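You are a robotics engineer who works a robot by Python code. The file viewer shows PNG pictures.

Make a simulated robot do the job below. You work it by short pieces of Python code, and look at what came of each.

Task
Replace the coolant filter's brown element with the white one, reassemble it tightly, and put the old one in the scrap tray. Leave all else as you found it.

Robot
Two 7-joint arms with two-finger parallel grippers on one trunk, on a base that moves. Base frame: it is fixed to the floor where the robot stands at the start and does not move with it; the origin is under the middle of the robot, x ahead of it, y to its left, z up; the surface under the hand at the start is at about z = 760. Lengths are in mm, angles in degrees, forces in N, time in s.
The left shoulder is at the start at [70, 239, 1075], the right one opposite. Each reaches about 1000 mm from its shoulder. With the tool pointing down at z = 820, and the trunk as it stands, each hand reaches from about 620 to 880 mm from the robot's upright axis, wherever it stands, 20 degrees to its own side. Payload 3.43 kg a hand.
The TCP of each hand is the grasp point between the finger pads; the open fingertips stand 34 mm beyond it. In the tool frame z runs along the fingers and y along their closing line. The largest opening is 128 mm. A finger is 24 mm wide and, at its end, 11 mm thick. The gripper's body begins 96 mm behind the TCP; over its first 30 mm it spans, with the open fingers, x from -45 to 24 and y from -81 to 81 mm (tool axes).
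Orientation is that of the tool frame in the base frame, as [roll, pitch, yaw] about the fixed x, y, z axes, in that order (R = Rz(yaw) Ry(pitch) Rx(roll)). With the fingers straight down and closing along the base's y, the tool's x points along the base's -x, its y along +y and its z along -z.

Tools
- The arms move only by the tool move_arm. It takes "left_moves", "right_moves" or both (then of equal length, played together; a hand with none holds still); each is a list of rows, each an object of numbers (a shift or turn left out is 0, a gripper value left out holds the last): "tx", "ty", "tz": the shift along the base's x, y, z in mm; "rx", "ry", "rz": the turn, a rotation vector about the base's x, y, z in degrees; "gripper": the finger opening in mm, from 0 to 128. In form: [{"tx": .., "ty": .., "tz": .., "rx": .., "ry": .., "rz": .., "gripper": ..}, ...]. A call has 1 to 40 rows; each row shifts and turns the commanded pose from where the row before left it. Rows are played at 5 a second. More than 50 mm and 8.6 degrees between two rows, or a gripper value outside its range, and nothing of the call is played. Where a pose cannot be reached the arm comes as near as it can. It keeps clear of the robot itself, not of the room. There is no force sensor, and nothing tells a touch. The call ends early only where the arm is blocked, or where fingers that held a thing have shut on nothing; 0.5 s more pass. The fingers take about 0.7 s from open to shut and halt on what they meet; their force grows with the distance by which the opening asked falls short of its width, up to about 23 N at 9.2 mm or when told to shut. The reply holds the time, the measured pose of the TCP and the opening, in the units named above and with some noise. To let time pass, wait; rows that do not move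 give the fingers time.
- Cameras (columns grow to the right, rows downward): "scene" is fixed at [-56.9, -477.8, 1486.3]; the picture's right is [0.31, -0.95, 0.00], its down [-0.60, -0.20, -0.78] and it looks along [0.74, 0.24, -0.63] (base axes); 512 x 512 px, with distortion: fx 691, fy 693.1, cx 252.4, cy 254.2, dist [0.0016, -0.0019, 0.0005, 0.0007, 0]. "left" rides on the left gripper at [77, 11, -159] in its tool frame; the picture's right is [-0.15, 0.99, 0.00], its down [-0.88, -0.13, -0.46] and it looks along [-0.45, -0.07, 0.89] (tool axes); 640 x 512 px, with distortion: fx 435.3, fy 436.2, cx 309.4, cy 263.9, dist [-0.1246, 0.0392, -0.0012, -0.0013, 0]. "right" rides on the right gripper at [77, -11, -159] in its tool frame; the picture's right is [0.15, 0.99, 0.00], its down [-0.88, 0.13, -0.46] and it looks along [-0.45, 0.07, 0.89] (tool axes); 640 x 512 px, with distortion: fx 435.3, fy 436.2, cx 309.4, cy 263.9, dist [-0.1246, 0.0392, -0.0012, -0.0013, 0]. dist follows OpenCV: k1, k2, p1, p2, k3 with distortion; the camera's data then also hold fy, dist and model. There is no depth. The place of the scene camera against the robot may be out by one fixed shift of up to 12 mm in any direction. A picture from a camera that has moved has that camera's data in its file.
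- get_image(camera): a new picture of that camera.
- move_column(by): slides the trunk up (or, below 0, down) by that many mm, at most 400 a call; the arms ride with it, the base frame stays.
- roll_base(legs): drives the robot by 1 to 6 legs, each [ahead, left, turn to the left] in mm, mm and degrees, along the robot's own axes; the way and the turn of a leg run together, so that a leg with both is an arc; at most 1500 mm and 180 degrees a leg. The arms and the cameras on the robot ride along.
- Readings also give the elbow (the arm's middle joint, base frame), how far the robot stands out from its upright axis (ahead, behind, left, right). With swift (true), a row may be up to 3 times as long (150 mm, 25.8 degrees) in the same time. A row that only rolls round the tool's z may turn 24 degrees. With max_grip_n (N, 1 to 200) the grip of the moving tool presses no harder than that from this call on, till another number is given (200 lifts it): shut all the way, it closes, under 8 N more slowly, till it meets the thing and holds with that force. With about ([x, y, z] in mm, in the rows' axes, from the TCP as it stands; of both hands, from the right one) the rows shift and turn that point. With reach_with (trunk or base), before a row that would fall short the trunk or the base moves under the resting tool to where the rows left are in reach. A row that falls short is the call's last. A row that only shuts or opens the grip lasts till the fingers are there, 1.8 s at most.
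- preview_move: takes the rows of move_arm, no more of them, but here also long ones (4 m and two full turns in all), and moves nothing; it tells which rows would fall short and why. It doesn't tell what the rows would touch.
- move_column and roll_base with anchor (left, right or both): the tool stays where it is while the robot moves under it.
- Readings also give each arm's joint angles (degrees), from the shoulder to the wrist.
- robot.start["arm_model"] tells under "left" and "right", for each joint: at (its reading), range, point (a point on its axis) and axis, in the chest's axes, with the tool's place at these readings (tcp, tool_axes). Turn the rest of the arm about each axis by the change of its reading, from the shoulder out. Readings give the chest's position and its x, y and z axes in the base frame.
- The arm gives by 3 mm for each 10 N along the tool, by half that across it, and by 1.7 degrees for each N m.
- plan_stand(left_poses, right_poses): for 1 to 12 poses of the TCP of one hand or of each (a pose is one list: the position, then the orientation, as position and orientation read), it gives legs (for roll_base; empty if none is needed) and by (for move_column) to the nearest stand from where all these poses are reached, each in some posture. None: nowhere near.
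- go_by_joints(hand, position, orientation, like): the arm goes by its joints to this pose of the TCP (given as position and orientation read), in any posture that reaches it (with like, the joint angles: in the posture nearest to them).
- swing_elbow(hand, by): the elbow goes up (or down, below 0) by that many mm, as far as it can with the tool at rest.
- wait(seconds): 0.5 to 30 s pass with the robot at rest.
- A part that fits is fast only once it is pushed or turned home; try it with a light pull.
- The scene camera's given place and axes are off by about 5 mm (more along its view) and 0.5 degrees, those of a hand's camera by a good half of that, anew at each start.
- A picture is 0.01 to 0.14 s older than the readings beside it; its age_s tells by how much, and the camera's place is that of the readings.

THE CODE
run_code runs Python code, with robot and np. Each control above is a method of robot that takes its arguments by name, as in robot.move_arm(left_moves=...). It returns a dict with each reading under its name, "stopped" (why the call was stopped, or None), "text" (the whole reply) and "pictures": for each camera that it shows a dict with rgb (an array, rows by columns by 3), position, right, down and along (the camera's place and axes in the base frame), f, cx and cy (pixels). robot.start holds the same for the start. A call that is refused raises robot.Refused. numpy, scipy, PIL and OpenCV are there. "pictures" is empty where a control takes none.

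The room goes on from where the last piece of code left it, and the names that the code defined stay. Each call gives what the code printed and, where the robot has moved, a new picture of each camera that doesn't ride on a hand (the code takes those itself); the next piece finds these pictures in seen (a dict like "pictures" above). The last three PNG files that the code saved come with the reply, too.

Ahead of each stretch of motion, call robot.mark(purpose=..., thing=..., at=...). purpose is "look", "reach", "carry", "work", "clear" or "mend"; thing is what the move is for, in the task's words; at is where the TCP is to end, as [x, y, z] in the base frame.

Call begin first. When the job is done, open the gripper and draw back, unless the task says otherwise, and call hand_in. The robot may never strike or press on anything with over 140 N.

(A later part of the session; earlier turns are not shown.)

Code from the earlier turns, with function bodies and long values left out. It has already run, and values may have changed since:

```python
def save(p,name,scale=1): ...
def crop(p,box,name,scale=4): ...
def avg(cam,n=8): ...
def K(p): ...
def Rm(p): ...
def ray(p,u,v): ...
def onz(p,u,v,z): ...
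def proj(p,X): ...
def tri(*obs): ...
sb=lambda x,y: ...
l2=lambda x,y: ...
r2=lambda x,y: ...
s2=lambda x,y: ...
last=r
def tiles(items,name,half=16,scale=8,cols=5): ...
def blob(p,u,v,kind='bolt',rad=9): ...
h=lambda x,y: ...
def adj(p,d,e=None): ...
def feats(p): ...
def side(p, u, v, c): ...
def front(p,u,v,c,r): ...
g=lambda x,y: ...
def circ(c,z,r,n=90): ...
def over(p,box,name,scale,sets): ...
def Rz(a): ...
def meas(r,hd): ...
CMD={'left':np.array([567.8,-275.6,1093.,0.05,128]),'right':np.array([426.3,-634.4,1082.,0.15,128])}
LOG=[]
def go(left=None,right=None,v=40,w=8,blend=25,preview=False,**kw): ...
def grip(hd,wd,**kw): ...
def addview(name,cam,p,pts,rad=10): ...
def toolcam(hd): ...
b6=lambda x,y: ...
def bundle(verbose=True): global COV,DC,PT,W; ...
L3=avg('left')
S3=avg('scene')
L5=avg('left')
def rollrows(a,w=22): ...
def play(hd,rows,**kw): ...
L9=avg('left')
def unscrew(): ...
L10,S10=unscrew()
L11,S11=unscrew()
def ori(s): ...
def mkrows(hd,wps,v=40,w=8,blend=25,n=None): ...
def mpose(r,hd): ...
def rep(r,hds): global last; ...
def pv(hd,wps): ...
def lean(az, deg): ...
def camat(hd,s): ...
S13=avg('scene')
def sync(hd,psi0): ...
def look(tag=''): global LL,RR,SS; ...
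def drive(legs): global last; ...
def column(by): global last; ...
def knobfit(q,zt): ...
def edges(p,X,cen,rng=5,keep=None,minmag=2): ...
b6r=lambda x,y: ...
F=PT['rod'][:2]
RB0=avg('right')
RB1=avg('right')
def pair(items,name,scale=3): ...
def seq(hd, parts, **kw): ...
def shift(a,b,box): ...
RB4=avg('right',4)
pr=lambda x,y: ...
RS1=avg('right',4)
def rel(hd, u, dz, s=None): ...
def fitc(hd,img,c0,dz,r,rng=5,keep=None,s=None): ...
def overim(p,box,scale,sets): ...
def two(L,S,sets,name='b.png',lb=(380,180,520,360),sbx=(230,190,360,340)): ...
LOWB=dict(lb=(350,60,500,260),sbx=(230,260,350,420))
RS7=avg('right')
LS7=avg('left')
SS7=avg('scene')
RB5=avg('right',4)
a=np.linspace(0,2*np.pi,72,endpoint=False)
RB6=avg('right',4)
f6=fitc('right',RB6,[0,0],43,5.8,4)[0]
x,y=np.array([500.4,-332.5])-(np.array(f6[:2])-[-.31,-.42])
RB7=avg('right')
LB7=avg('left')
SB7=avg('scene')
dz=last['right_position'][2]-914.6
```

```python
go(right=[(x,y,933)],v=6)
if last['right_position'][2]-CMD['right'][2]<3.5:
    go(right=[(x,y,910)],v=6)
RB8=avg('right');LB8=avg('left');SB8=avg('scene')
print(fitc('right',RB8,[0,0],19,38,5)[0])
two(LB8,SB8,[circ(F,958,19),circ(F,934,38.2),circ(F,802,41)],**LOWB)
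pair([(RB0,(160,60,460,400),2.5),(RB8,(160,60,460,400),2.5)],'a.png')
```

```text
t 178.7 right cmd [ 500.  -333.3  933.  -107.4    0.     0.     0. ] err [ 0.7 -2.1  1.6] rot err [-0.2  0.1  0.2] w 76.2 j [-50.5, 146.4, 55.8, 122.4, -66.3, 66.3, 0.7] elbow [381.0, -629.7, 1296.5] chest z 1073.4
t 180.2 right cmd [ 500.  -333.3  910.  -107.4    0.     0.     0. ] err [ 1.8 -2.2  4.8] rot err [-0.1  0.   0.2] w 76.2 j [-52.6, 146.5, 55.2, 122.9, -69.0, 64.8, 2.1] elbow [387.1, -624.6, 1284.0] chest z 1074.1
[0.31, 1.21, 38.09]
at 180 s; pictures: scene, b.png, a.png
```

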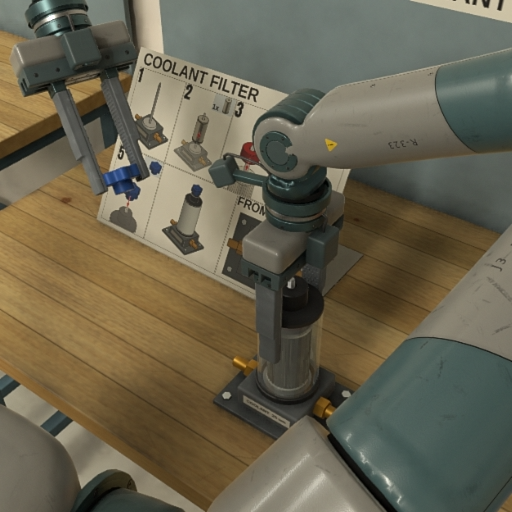

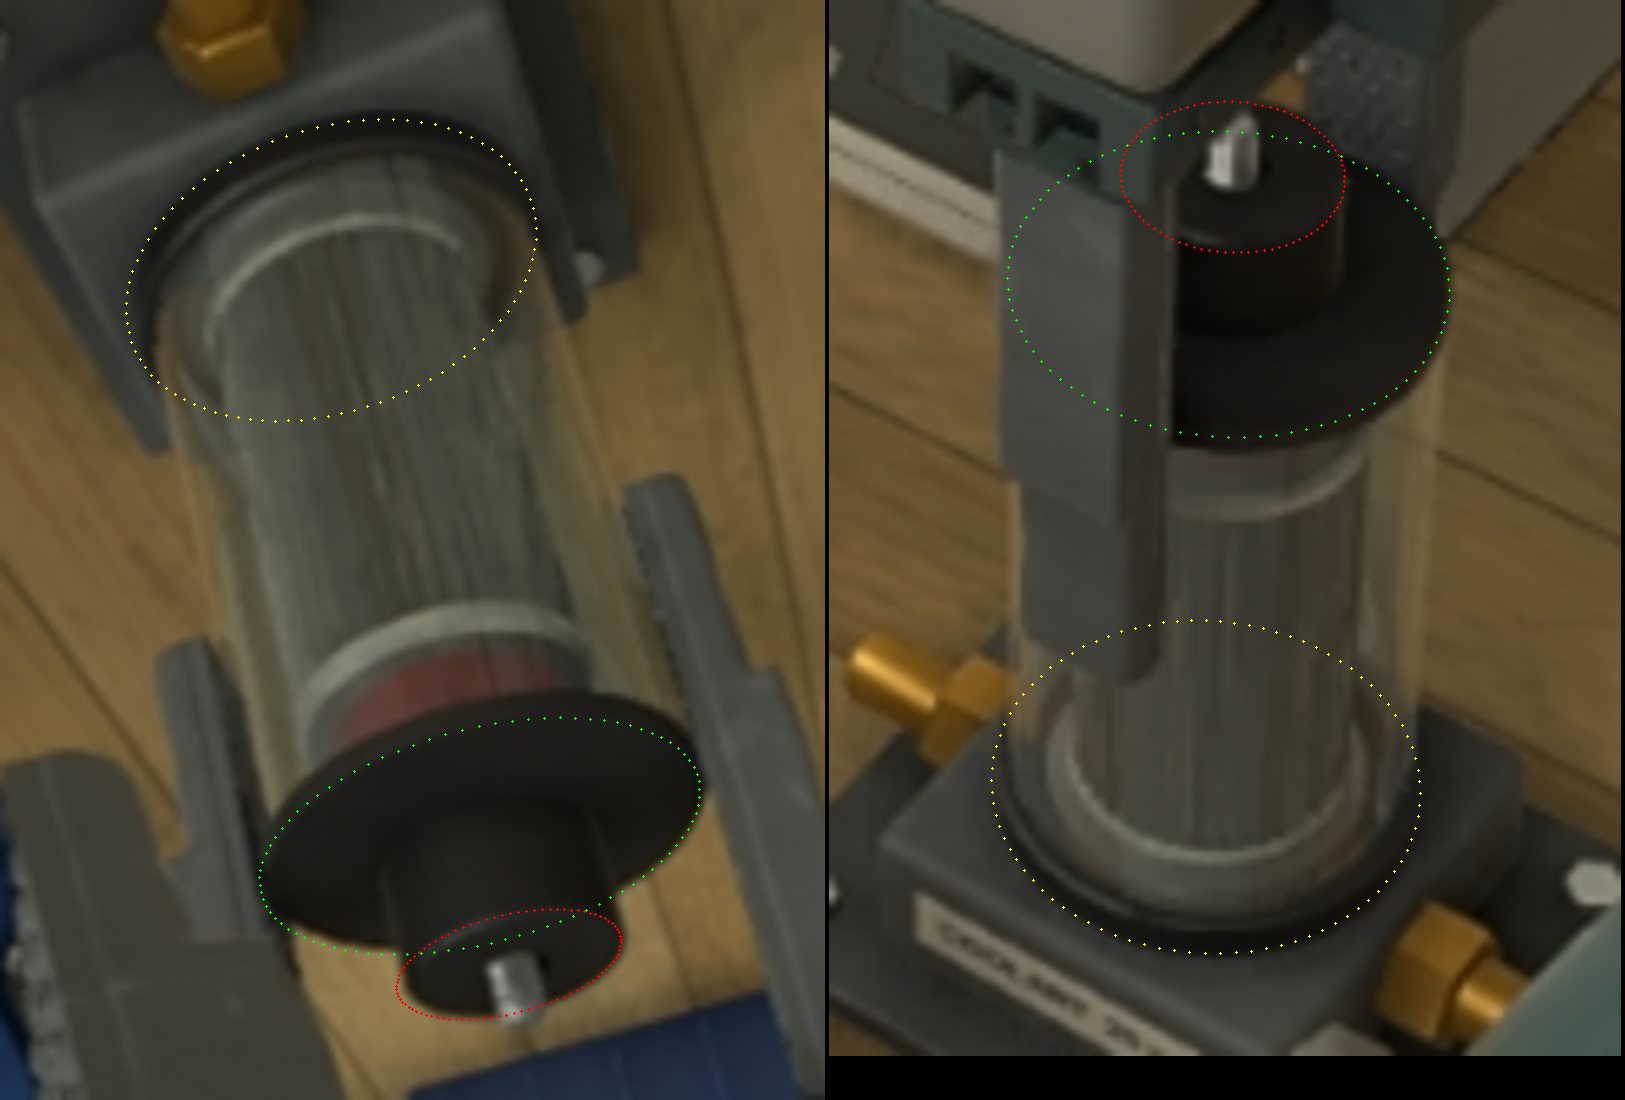

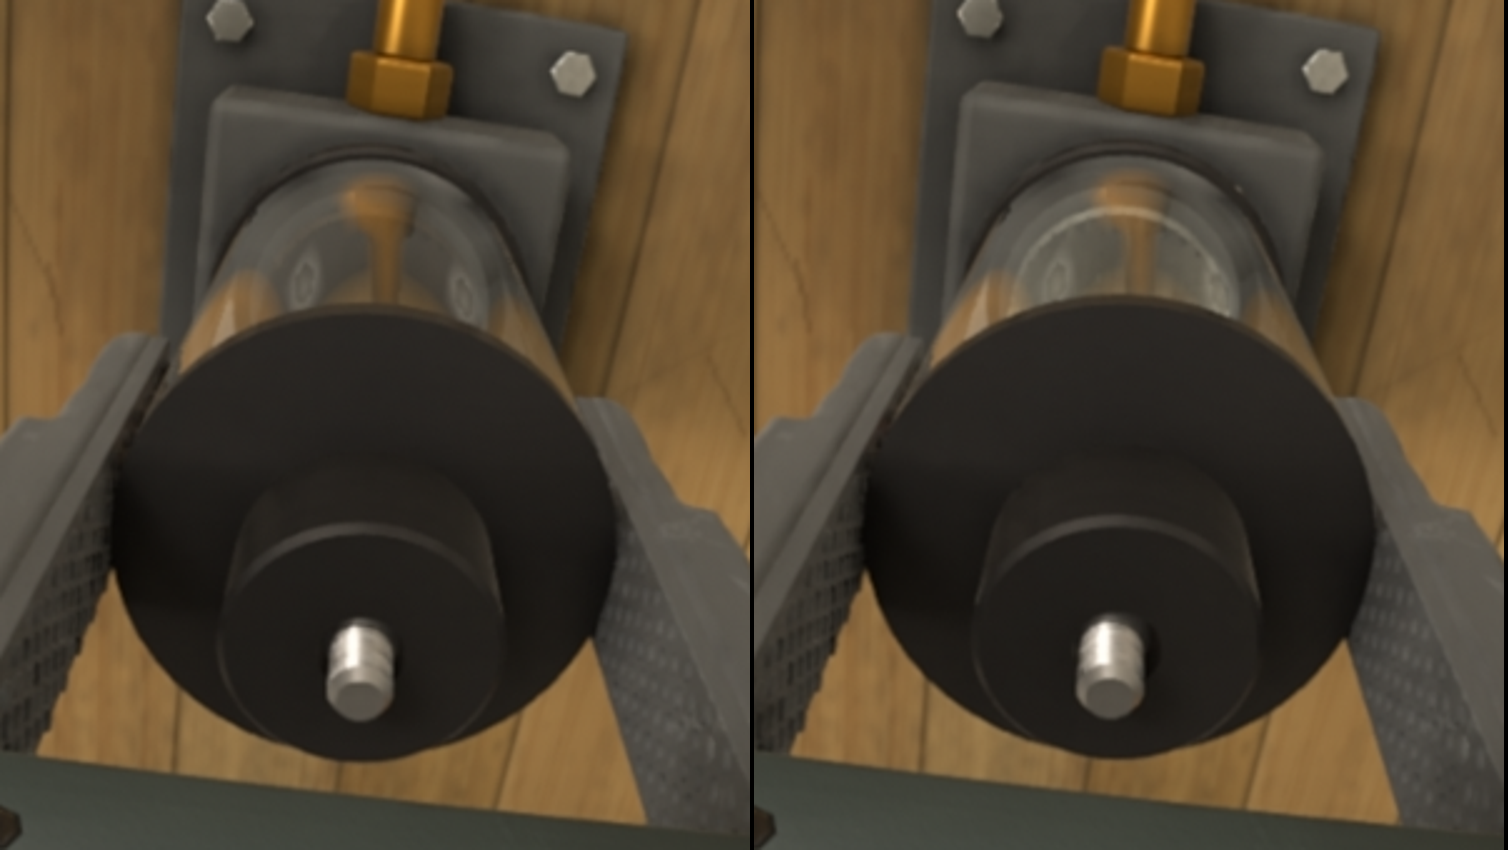

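```python
robot.mark(purpose="clear",thing="bowl of the coolant filter",at=[470,-680,1060])
play('right',[dict(tz=4,gripper=110),dict()])
go(right=[(480,-400,975),(470,-680,1060)],v=40,blend=50)
robot.mark(purpose="carry",thing="blue knob of the coolant filter",at=[501.2,-333.2,1004])
go(left=[(501.2,-333.2,1052,252,None,0,0),(501.2,-333.2,1016,252,None,0,0)],v=30,w=6,blend=14)
LK1=avg('left');SK1=avg('scene');RK1=avg('right')
keep=np.cos(a-np.radians(72))>-0.1
def capoff(p,z,s=None): return fitc('left',p,[0,0],932-z,38.2,6,np.cos(a-np.radians((CMD['left'] if s is None else s)[3]+180))>0.05,s)
print('now',capoff(LK1,last['left_position'][2]),'ref',capoff(L9,1003.3),capoff(L10,1003.5),capoff(L11,1008.8),capoff(L5,1000.6))
pair([(L10,(170,100,450,320),3),(LK1,(170,100,450,320),3)],'a.png');pair([(S11,(230,200,360,340),6),(SK1,(230,200,360,340),6)],'b.png');save(RK1,'right.png',1.5)
```

```text
t 180.9 right cmd [ 500.  -333.3  914.  -107.4  110.     0.     0. ] err [ 1.3 -2.6  0. ] rot err [-0.1  0.   0.2] w 110.3 j [-52.4, 146.4, 55.1, 123.2, -68.9, 64.8, 2.2] elbow [384.6, -625.1, 1286.2] chest z 1073.9
t 184.6 right cmd [ 470.  -680.  1060.  -107.4  110.     0.     0. ] err [ 2.1 -3.   0.7] rot err [-0.1  0.1  0.2] w 110.3 j [-28.6, 107.7, 50.5, 105.0, -69.1, 105.0, -43.8] elbow [170.4, -811.1, 1202.6] chest z 1074.7
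t 187.3 left cmd [ 501.2 -333.2 1016.   252.     0.     0.     0. ] err [-0.7 -3.9  0.6] rot err [0.1 0.1 0.1] w 41.2 j [132.9, -8.2, -114.4, 87.0, -42.1, 69.0, 148.6] elbow [398.4, -20.4, 1351.1] chest z 1074.6
now ([2.61, 1.95, 38.4], 35, 0.11) ref ([-0.64, -0.89, 38.41], 34, 0.07) ([-0.48, -1.0, 38.36], 34, 0.1) ([0.7, -0.44, 38.31], 34, 0.1) ([-0.39, -1.02, 38.34], 33, 0.17)
at 187 s; pictures: scene, a.png, b.png, right.png
```

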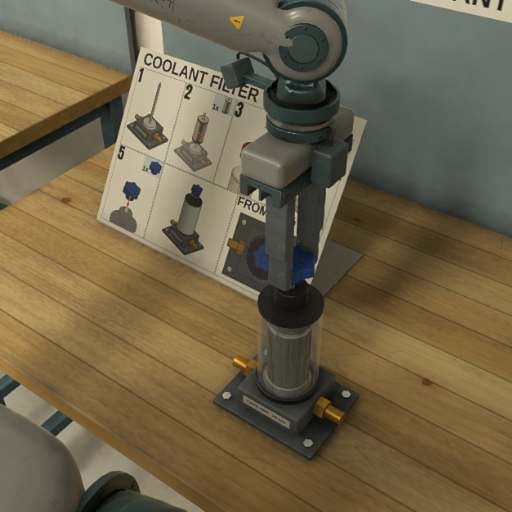

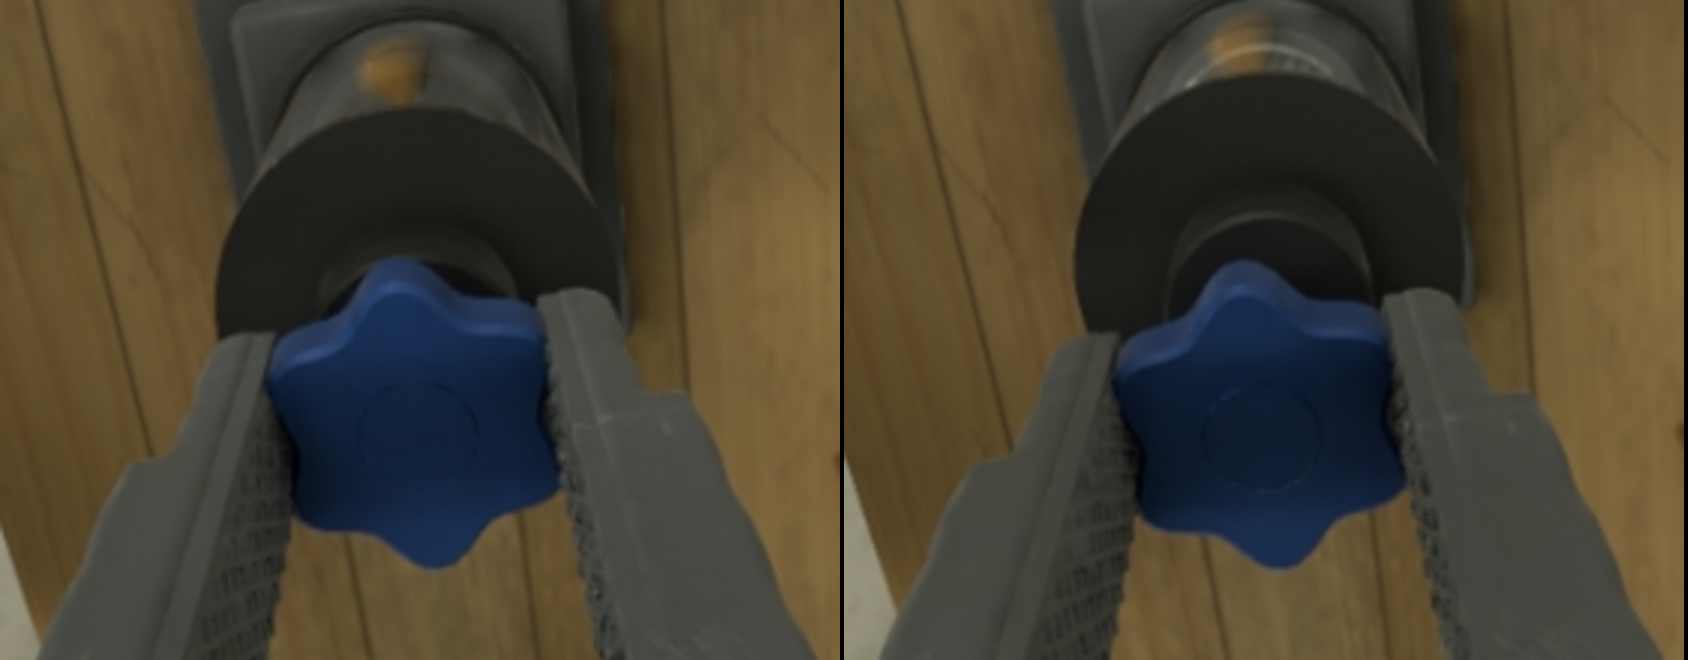

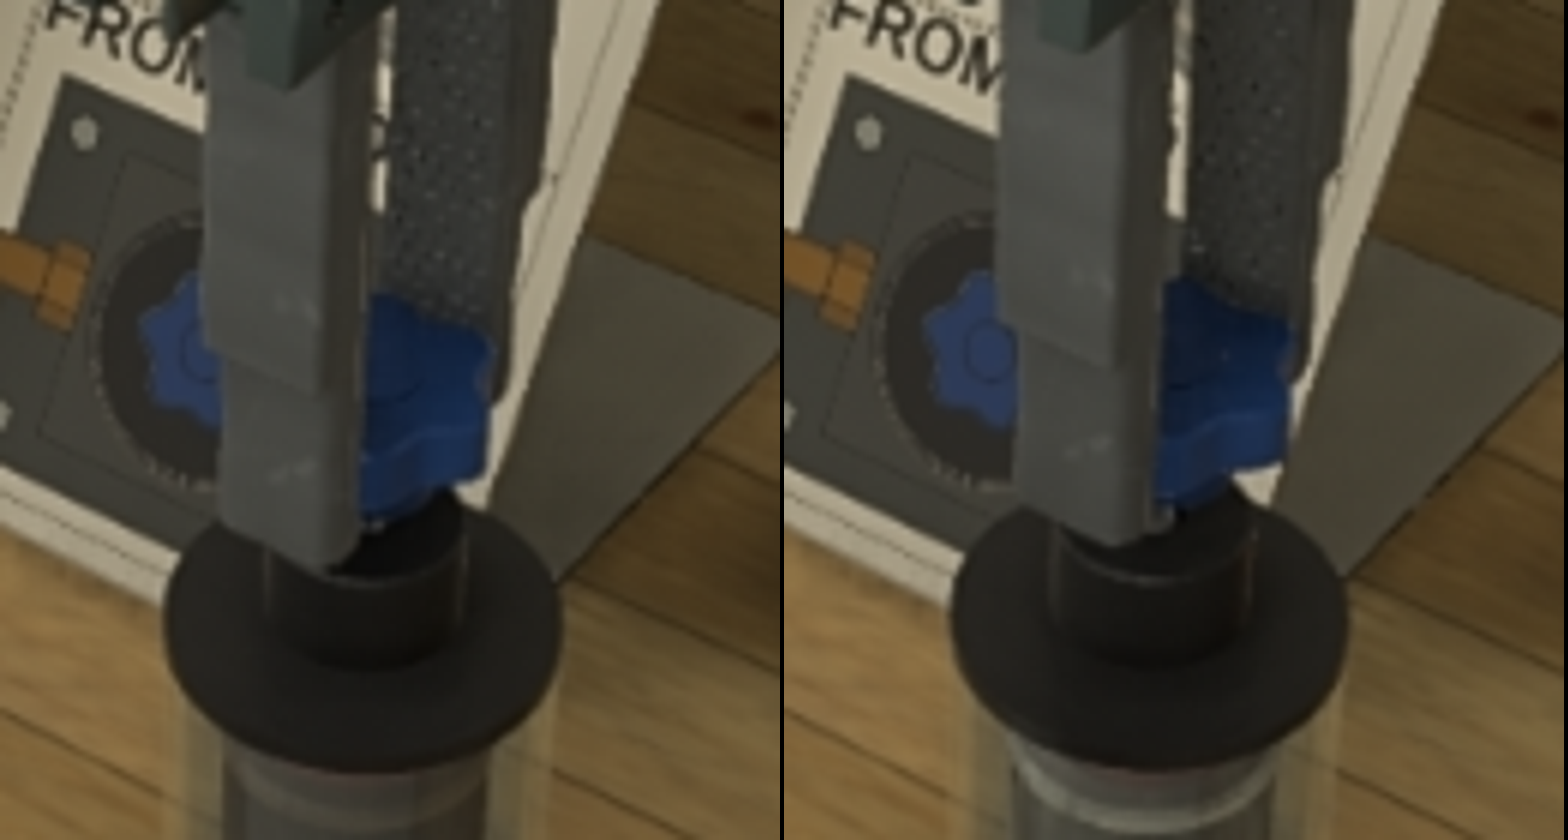

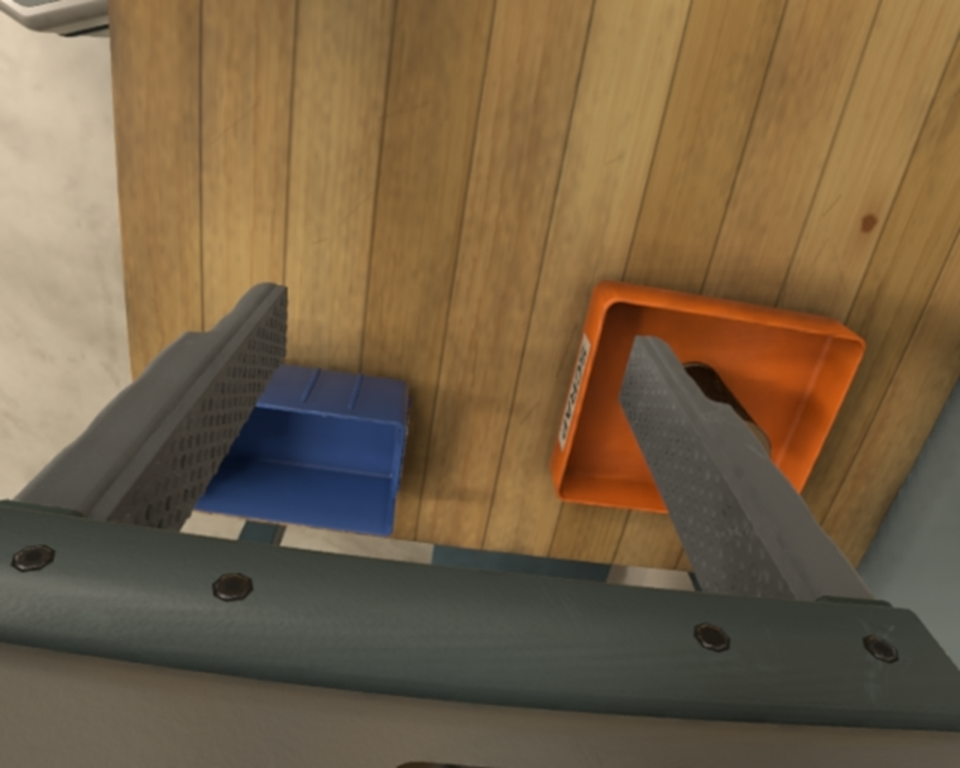

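```python
KX,KY=503.2,-329.9
go(left=[(KX,KY,1012)],v=5)
LK2=avg('left');SK2=avg('scene')
print('now',capoff(LK2,last['left_position'][2]))
def boltoff(p,z):
    s=CMD['left'].copy();s[:3]=[F[0],F[1],z];q=camat('left',s);out=[]
    for n in 'AD':
        u=proj(q,PT[n])[0];u=blob(p,*u,'bolt',11);u=blob(p,*u,'bolt',11);out.append(onz(q,*u,PT[n][2])[:2]-PT[n][:2])
    return np.mean(out,0)
print(boltoff(LK2,last['left_position'][2]),boltoff(L9,1003.3),boltoff(L10,1003.5),boltoff(L5,1000.6))
print('bowl shift in scene',shift(S13,SK2,(252,310,330,335)))
pair([(L10,(170,100,450,320),3),(LK2,(170,100,450,320),3)],'a.png');pair([(S10,(230,200,360,340),6),(SK2,(230,200,360,340),6)],'b.png')
```

```text
t 188.3 left cmd [ 503.2 -329.9 1012.   252.     0.     0.     0. ] err [-0.8 -3.2  0.7] rot err [0.  0.1 0.1] w 41.2 j [132.7, -7.9, -114.7, 87.5, -42.4, 68.6, 148.4] elbow [402.1, -20.0, 1351.2] chest z 1074.5
now ([0.42, -1.46, 38.29], 35, 0.15)
[-0.1  0.1] [-1.4  0.8] [-0.6 -0.2] [-0.4  0.1]
bowl shift in scene ([0.44, -0.67], 0.969)
at 188 s; pictures: scene, a.png, b.png
```

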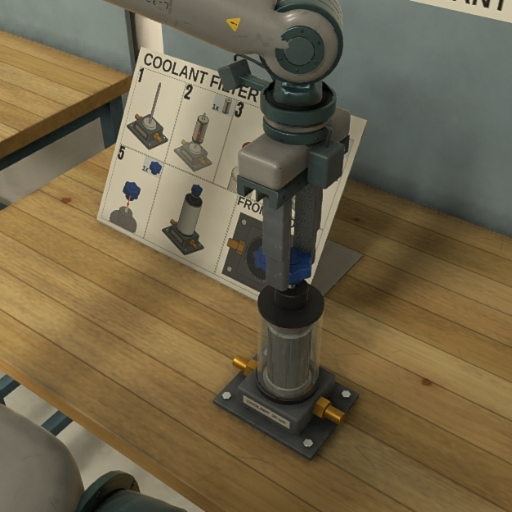

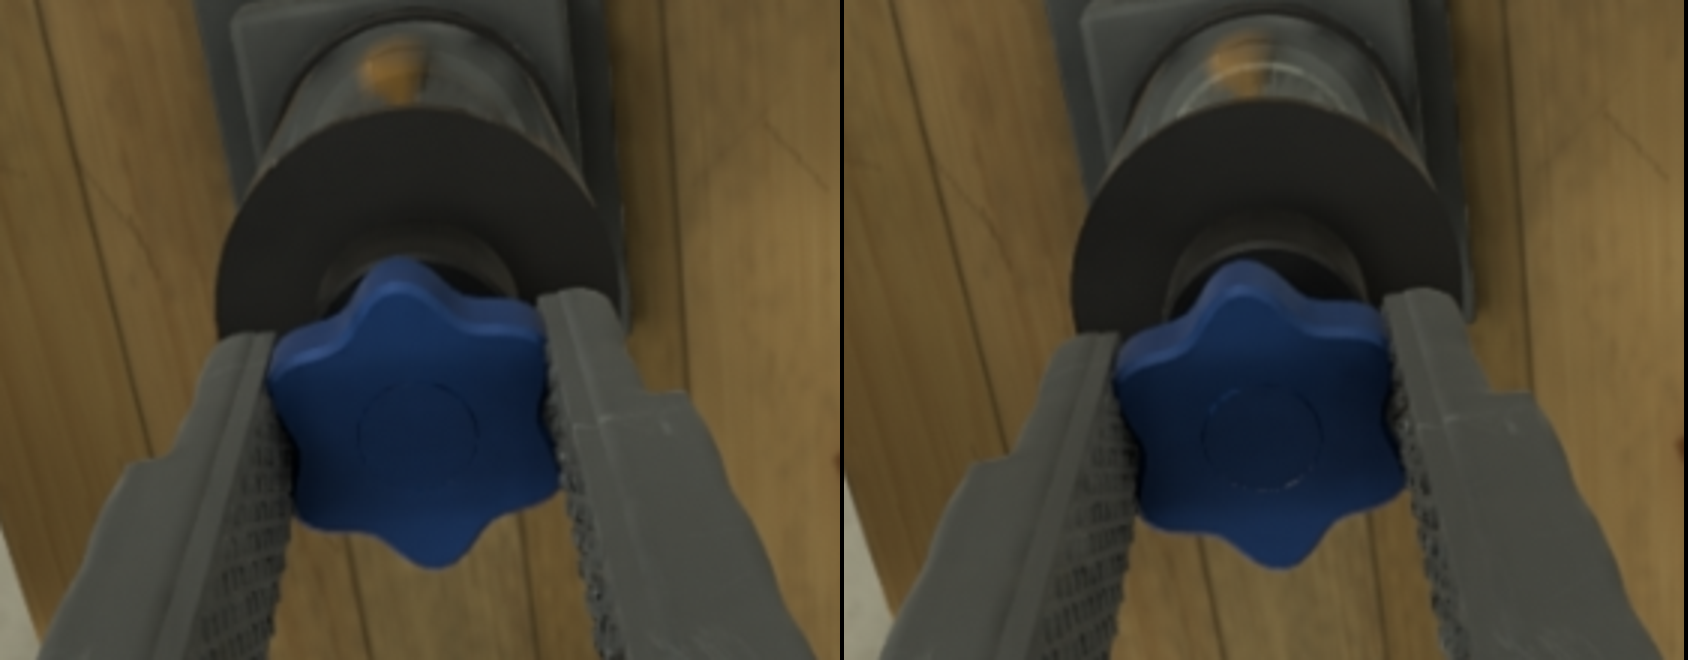

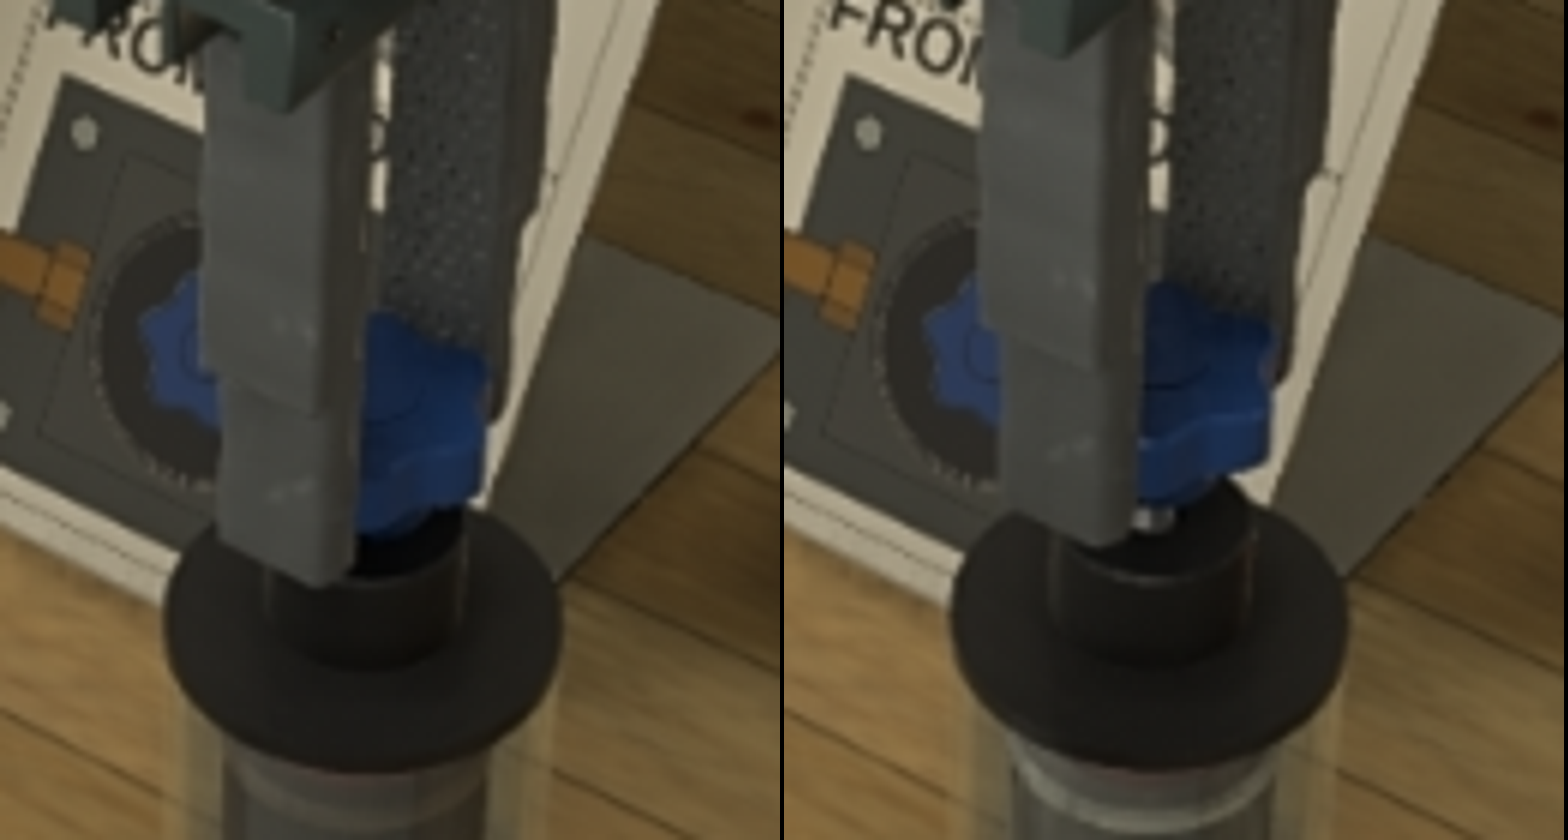

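```python
KX,KY=503.2,-330.1
go(left=[(KX,KY,1002)],v=3)
LK3=avg('left');SK3=avg('scene')
print('now',capoff(LK3,last['left_position'][2]),shift(LK2,LK3,(275,200,345,295)))
pair([(L10,(170,100,450,320),3),(LK3,(170,100,450,320),3)],'a.png');pair([(S10,(230,200,360,340),6),(SK3,(230,200,360,340),6)],'b.png')
```

```text
t 189.3 left cmd [ 503.2 -330.1 1002.   252.     0.     0.     0. ] err [-0.6 -2.5  3.9] rot err [0.1 0.1 0.1] w 41.0 j [132.2, -8.1, -115.1, 87.7, -42.7, 68.1, 148.6] elbow [406.0, -20.8, 1346.8] chest z 1073.9
now ([0.5, -1.71, 38.26], 35, 0.16) ([-0.04, -0.12], 0.997)
at 189 s; pictures: scene, a.png, b.png
```

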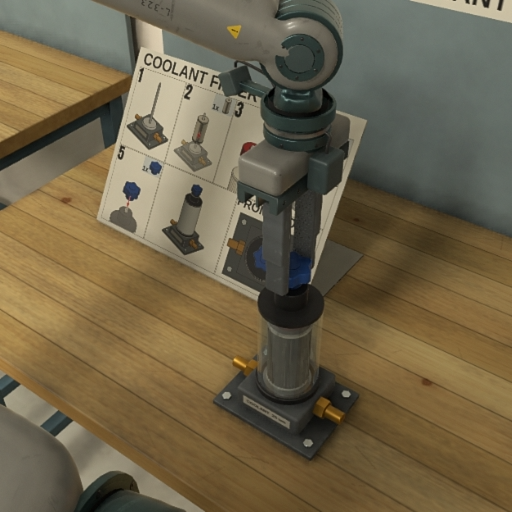

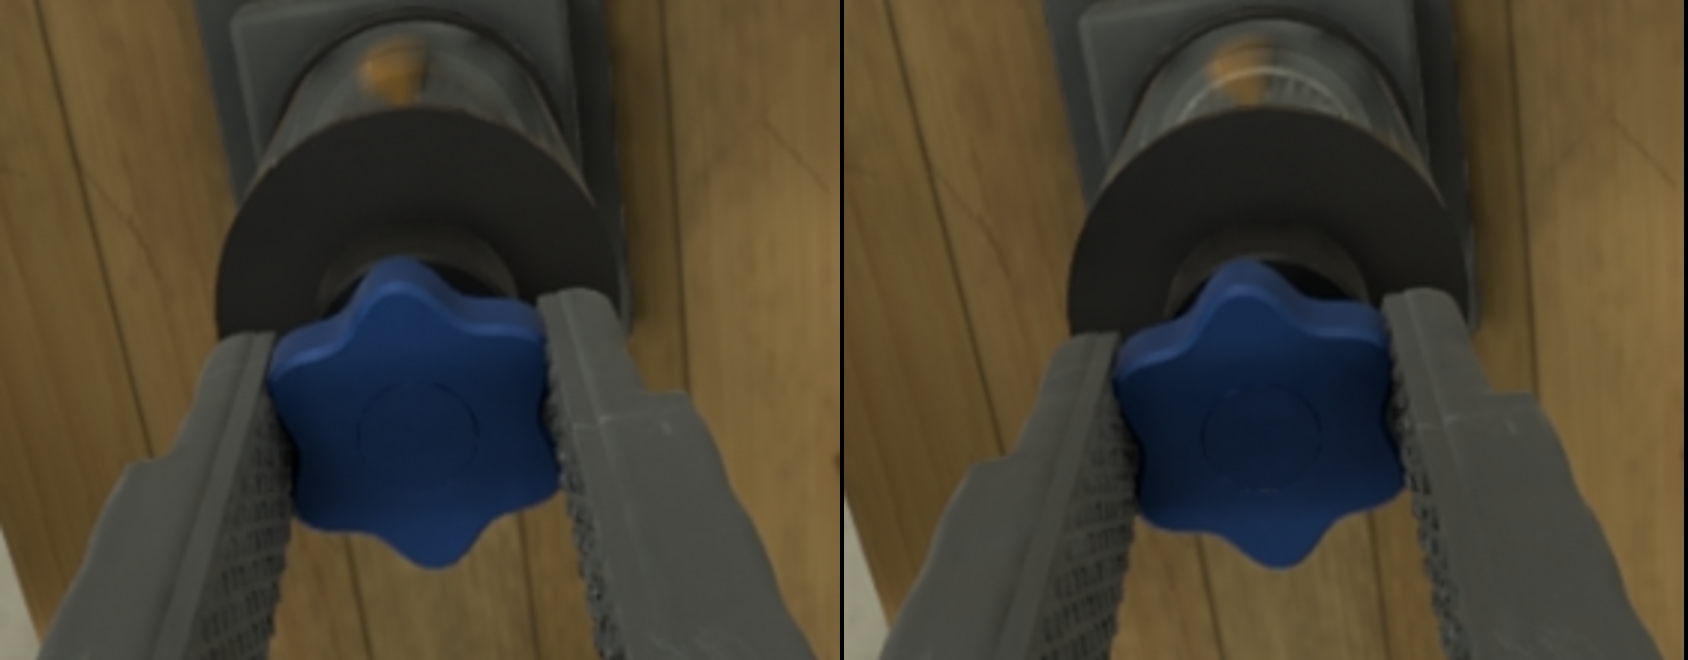

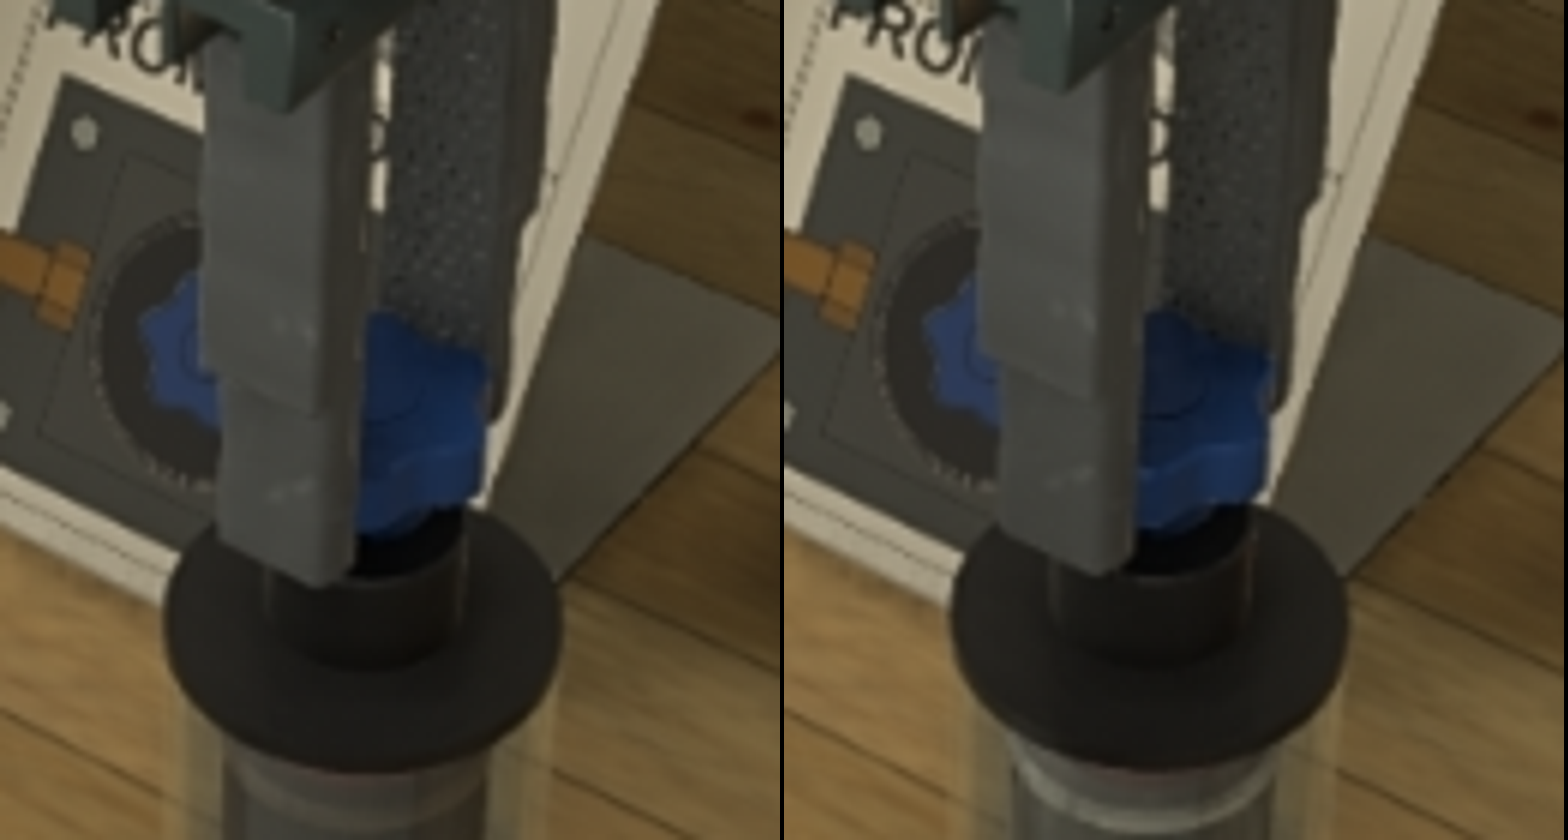

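```python
robot.mark(purpose="work",thing="blue knob of the coolant filter",at=[501.2,-333.2,999])
play('left',[dict(rz=-5,ty=-.4,tx=-.3)]+rollrows(-295,14),max_grip_n=15)
LK4=avg('left');SK4=avg('scene');z4=last['left_position'][2]
play('left',[dict(tz=3),dict(tz=2.5)])
LK5=avg('left');SK5=avg('scene')
print(z4,last['left_position'][2],shift(LK4,LK5,(240,125,380,175)),shift(SK4,SK5,(272,240,315,295)))
pair([(L3,(170,100,450,320),3),(LK5,(170,100,450,320),3)],'a.png');pair([(S3,(250,220,340,340),6),(SK4,(250,220,340,340),6),(SK5,(250,220,340,340),6)],'b.png')
```

```text
t 194.6 left cmd [ 502.9 -330.5 1002.   -48.     0.     0.     0. ] err [-1.9 -2.7  3.5] rot err [0.1 0.5 0.2] w 40.7 j [102.3, -4.6, -78.2, 87.9, -77.8, 100.9, -132.6] elbow [498.8, -0.4, 1174.2] chest z 1073.9
t 195.5 left cmd [ 502.9 -330.5 1007.5  -48.     0.     0.     0. ] err [-1.9 -2.7 -1.9] rot err [0.2 0.3 0.1] w 40.7 j [105.4, -4.1, -81.8, 88.0, -74.6, 97.3, -133.4] elbow [492.5, 4.8, 1191.9] chest z 1072.1
1005.5 1005.6 ([0.03, -0.0], 0.998) ([-0.03, -0.02], 0.999)
at 195 s; pictures: scene, a.png, b.png
```

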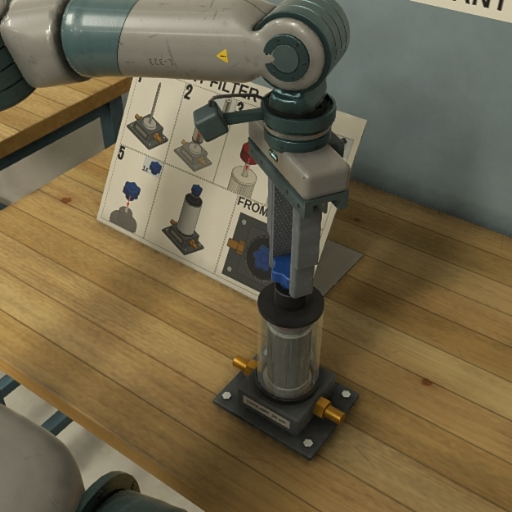

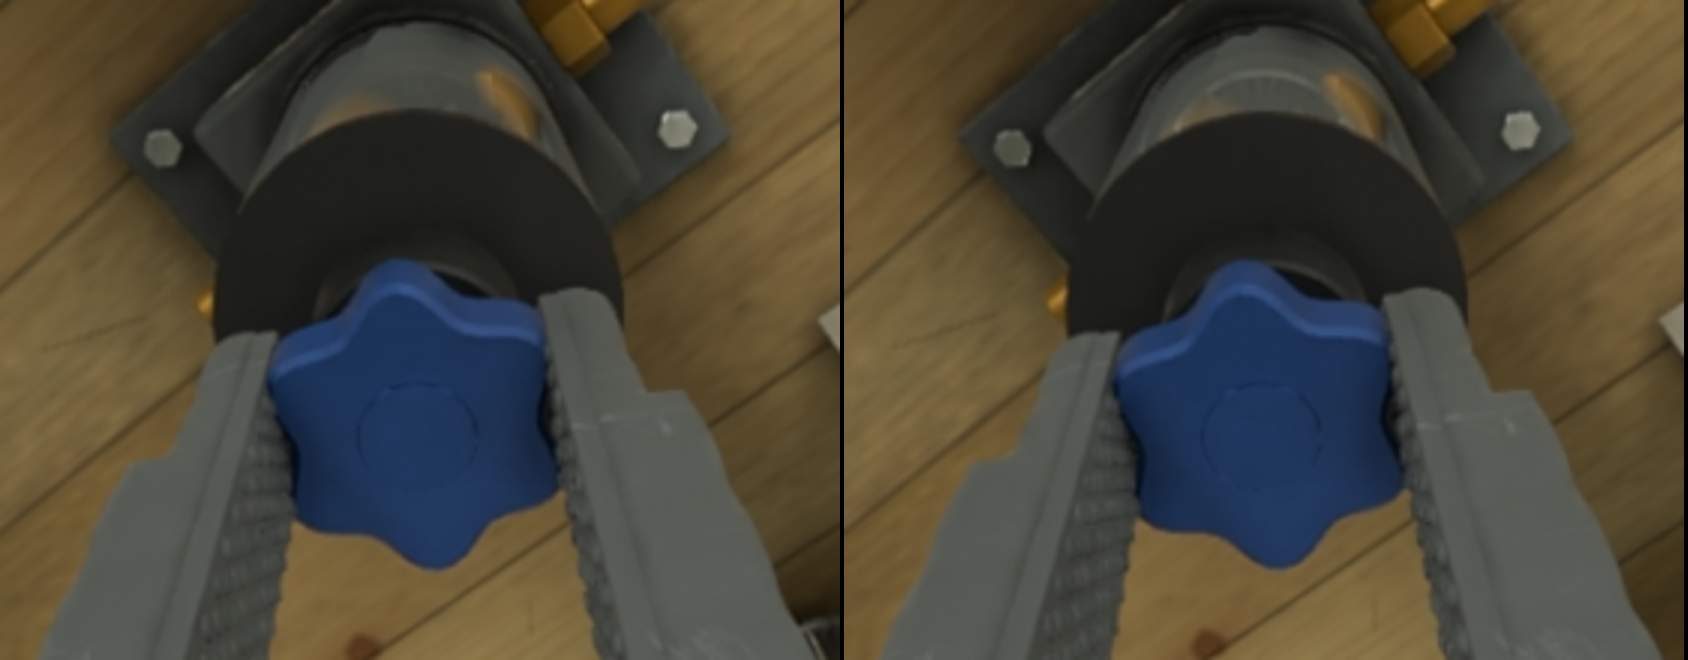

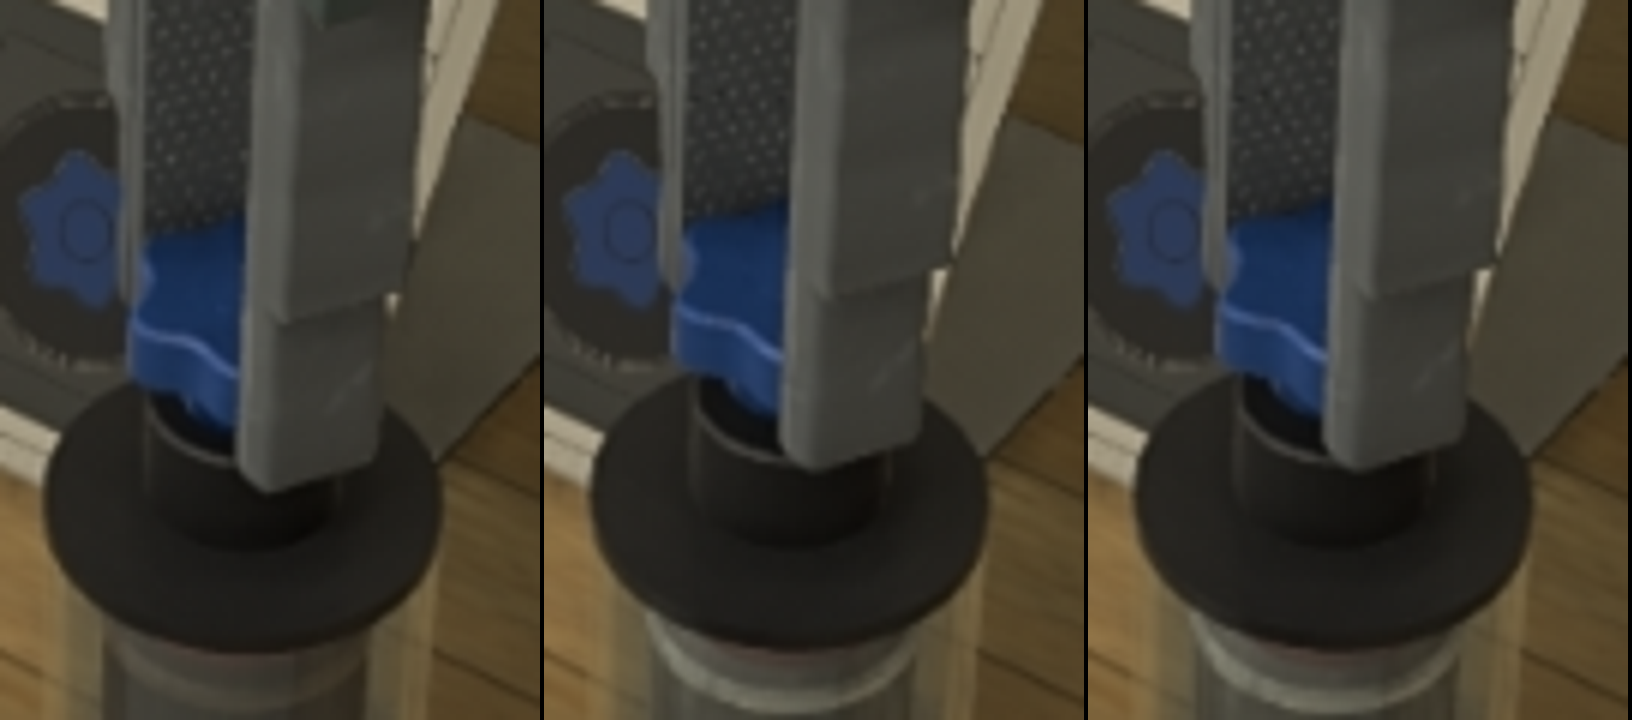

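```python
def back(dz,deg=300,**kw):
    play('left',[dict(tz=dz,gripper=62),dict()]+rollrows(deg)+[dict(gripper=0)],**kw)
back(-6.5,max_grip_n=200)
SK6=avg('scene',4)
play('left',[dict(rz=-6,tz=-1)]+rollrows(-294,18))
print(LOG[-1][3])
if abs(LOG[-1][3][2])<.8 and last['left_gripper_width']<41.3:
    back(0);SK7=avg('scene',4)
    play('left',[dict(rz=-6,tz=-1)]+rollrows(-294,18))
LK8=avg('left');SK8=avg('scene')
print(shift(S3,SK8,(270,256,288,290)),shift(S3,SK5,(270,256,288,290)))
pair([(L3,(170,100,450,320),3),(LK8,(170,100,450,320),3)],'a.png');pair([(S3,(250,220,340,340),6),(SK8,(250,220,340,340),6),(SK5,(250,220,340,340),6)],'b.png')
```

```text
t 200.3 left cmd [ 502.9 -330.5 1001.   252.     0.     0.     0. ] err [-1.5 -1.8  0.2] rot err [ 0.3  0.1 -0.1] w 40.8 j [138.2, -11.7, -123.1, 88.0, -32.5, 62.4, 141.3] elbow [370.7, -48.2, 1368.7] chest z 1073.0
t 204.6 left cmd [ 502.9 -330.5 1000.   -48.     0.     0.     0. ] err [-2.  -3.3 -1.1] rot err [-0.1  0.2 -0.5] w 40.8 j [104.6, -4.1, -81.7, 88.3, -75.4, 97.2, -133.8] elbow [494.3, 2.3, 1189.3] chest z 1073.5
[-0.1  0.2 -0.5]
t 209.8 left cmd [ 502.9 -330.5 1000.   252.     0.     0.     0. ] err [-1.9 -1.9  0.5] rot err [ 0.3  0.1 -0.4] w 40.5 j [137.9, -11.6, -122.8, 88.1, -33.3, 62.5, 141.6] elbow [373.7, -45.2, 1370.0] chest z 1074.4
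t 214.1 left cmd [ 502.9 -330.5  999.   -48.     0.     0.     0. ] err [-2.1 -1.9  0.6] rot err [ 0.1  0.3 -0.7] w 40.5 j [103.9, -4.2, -81.1, 88.3, -76.0, 98.0, -133.7] elbow [495.5, 3.2, 1182.4] chest z 1074.5
([-0.1, -1.29], 0.952) ([0.17, -2.52], 0.956)
at 214 s; pictures: scene, a.png, b.png
```

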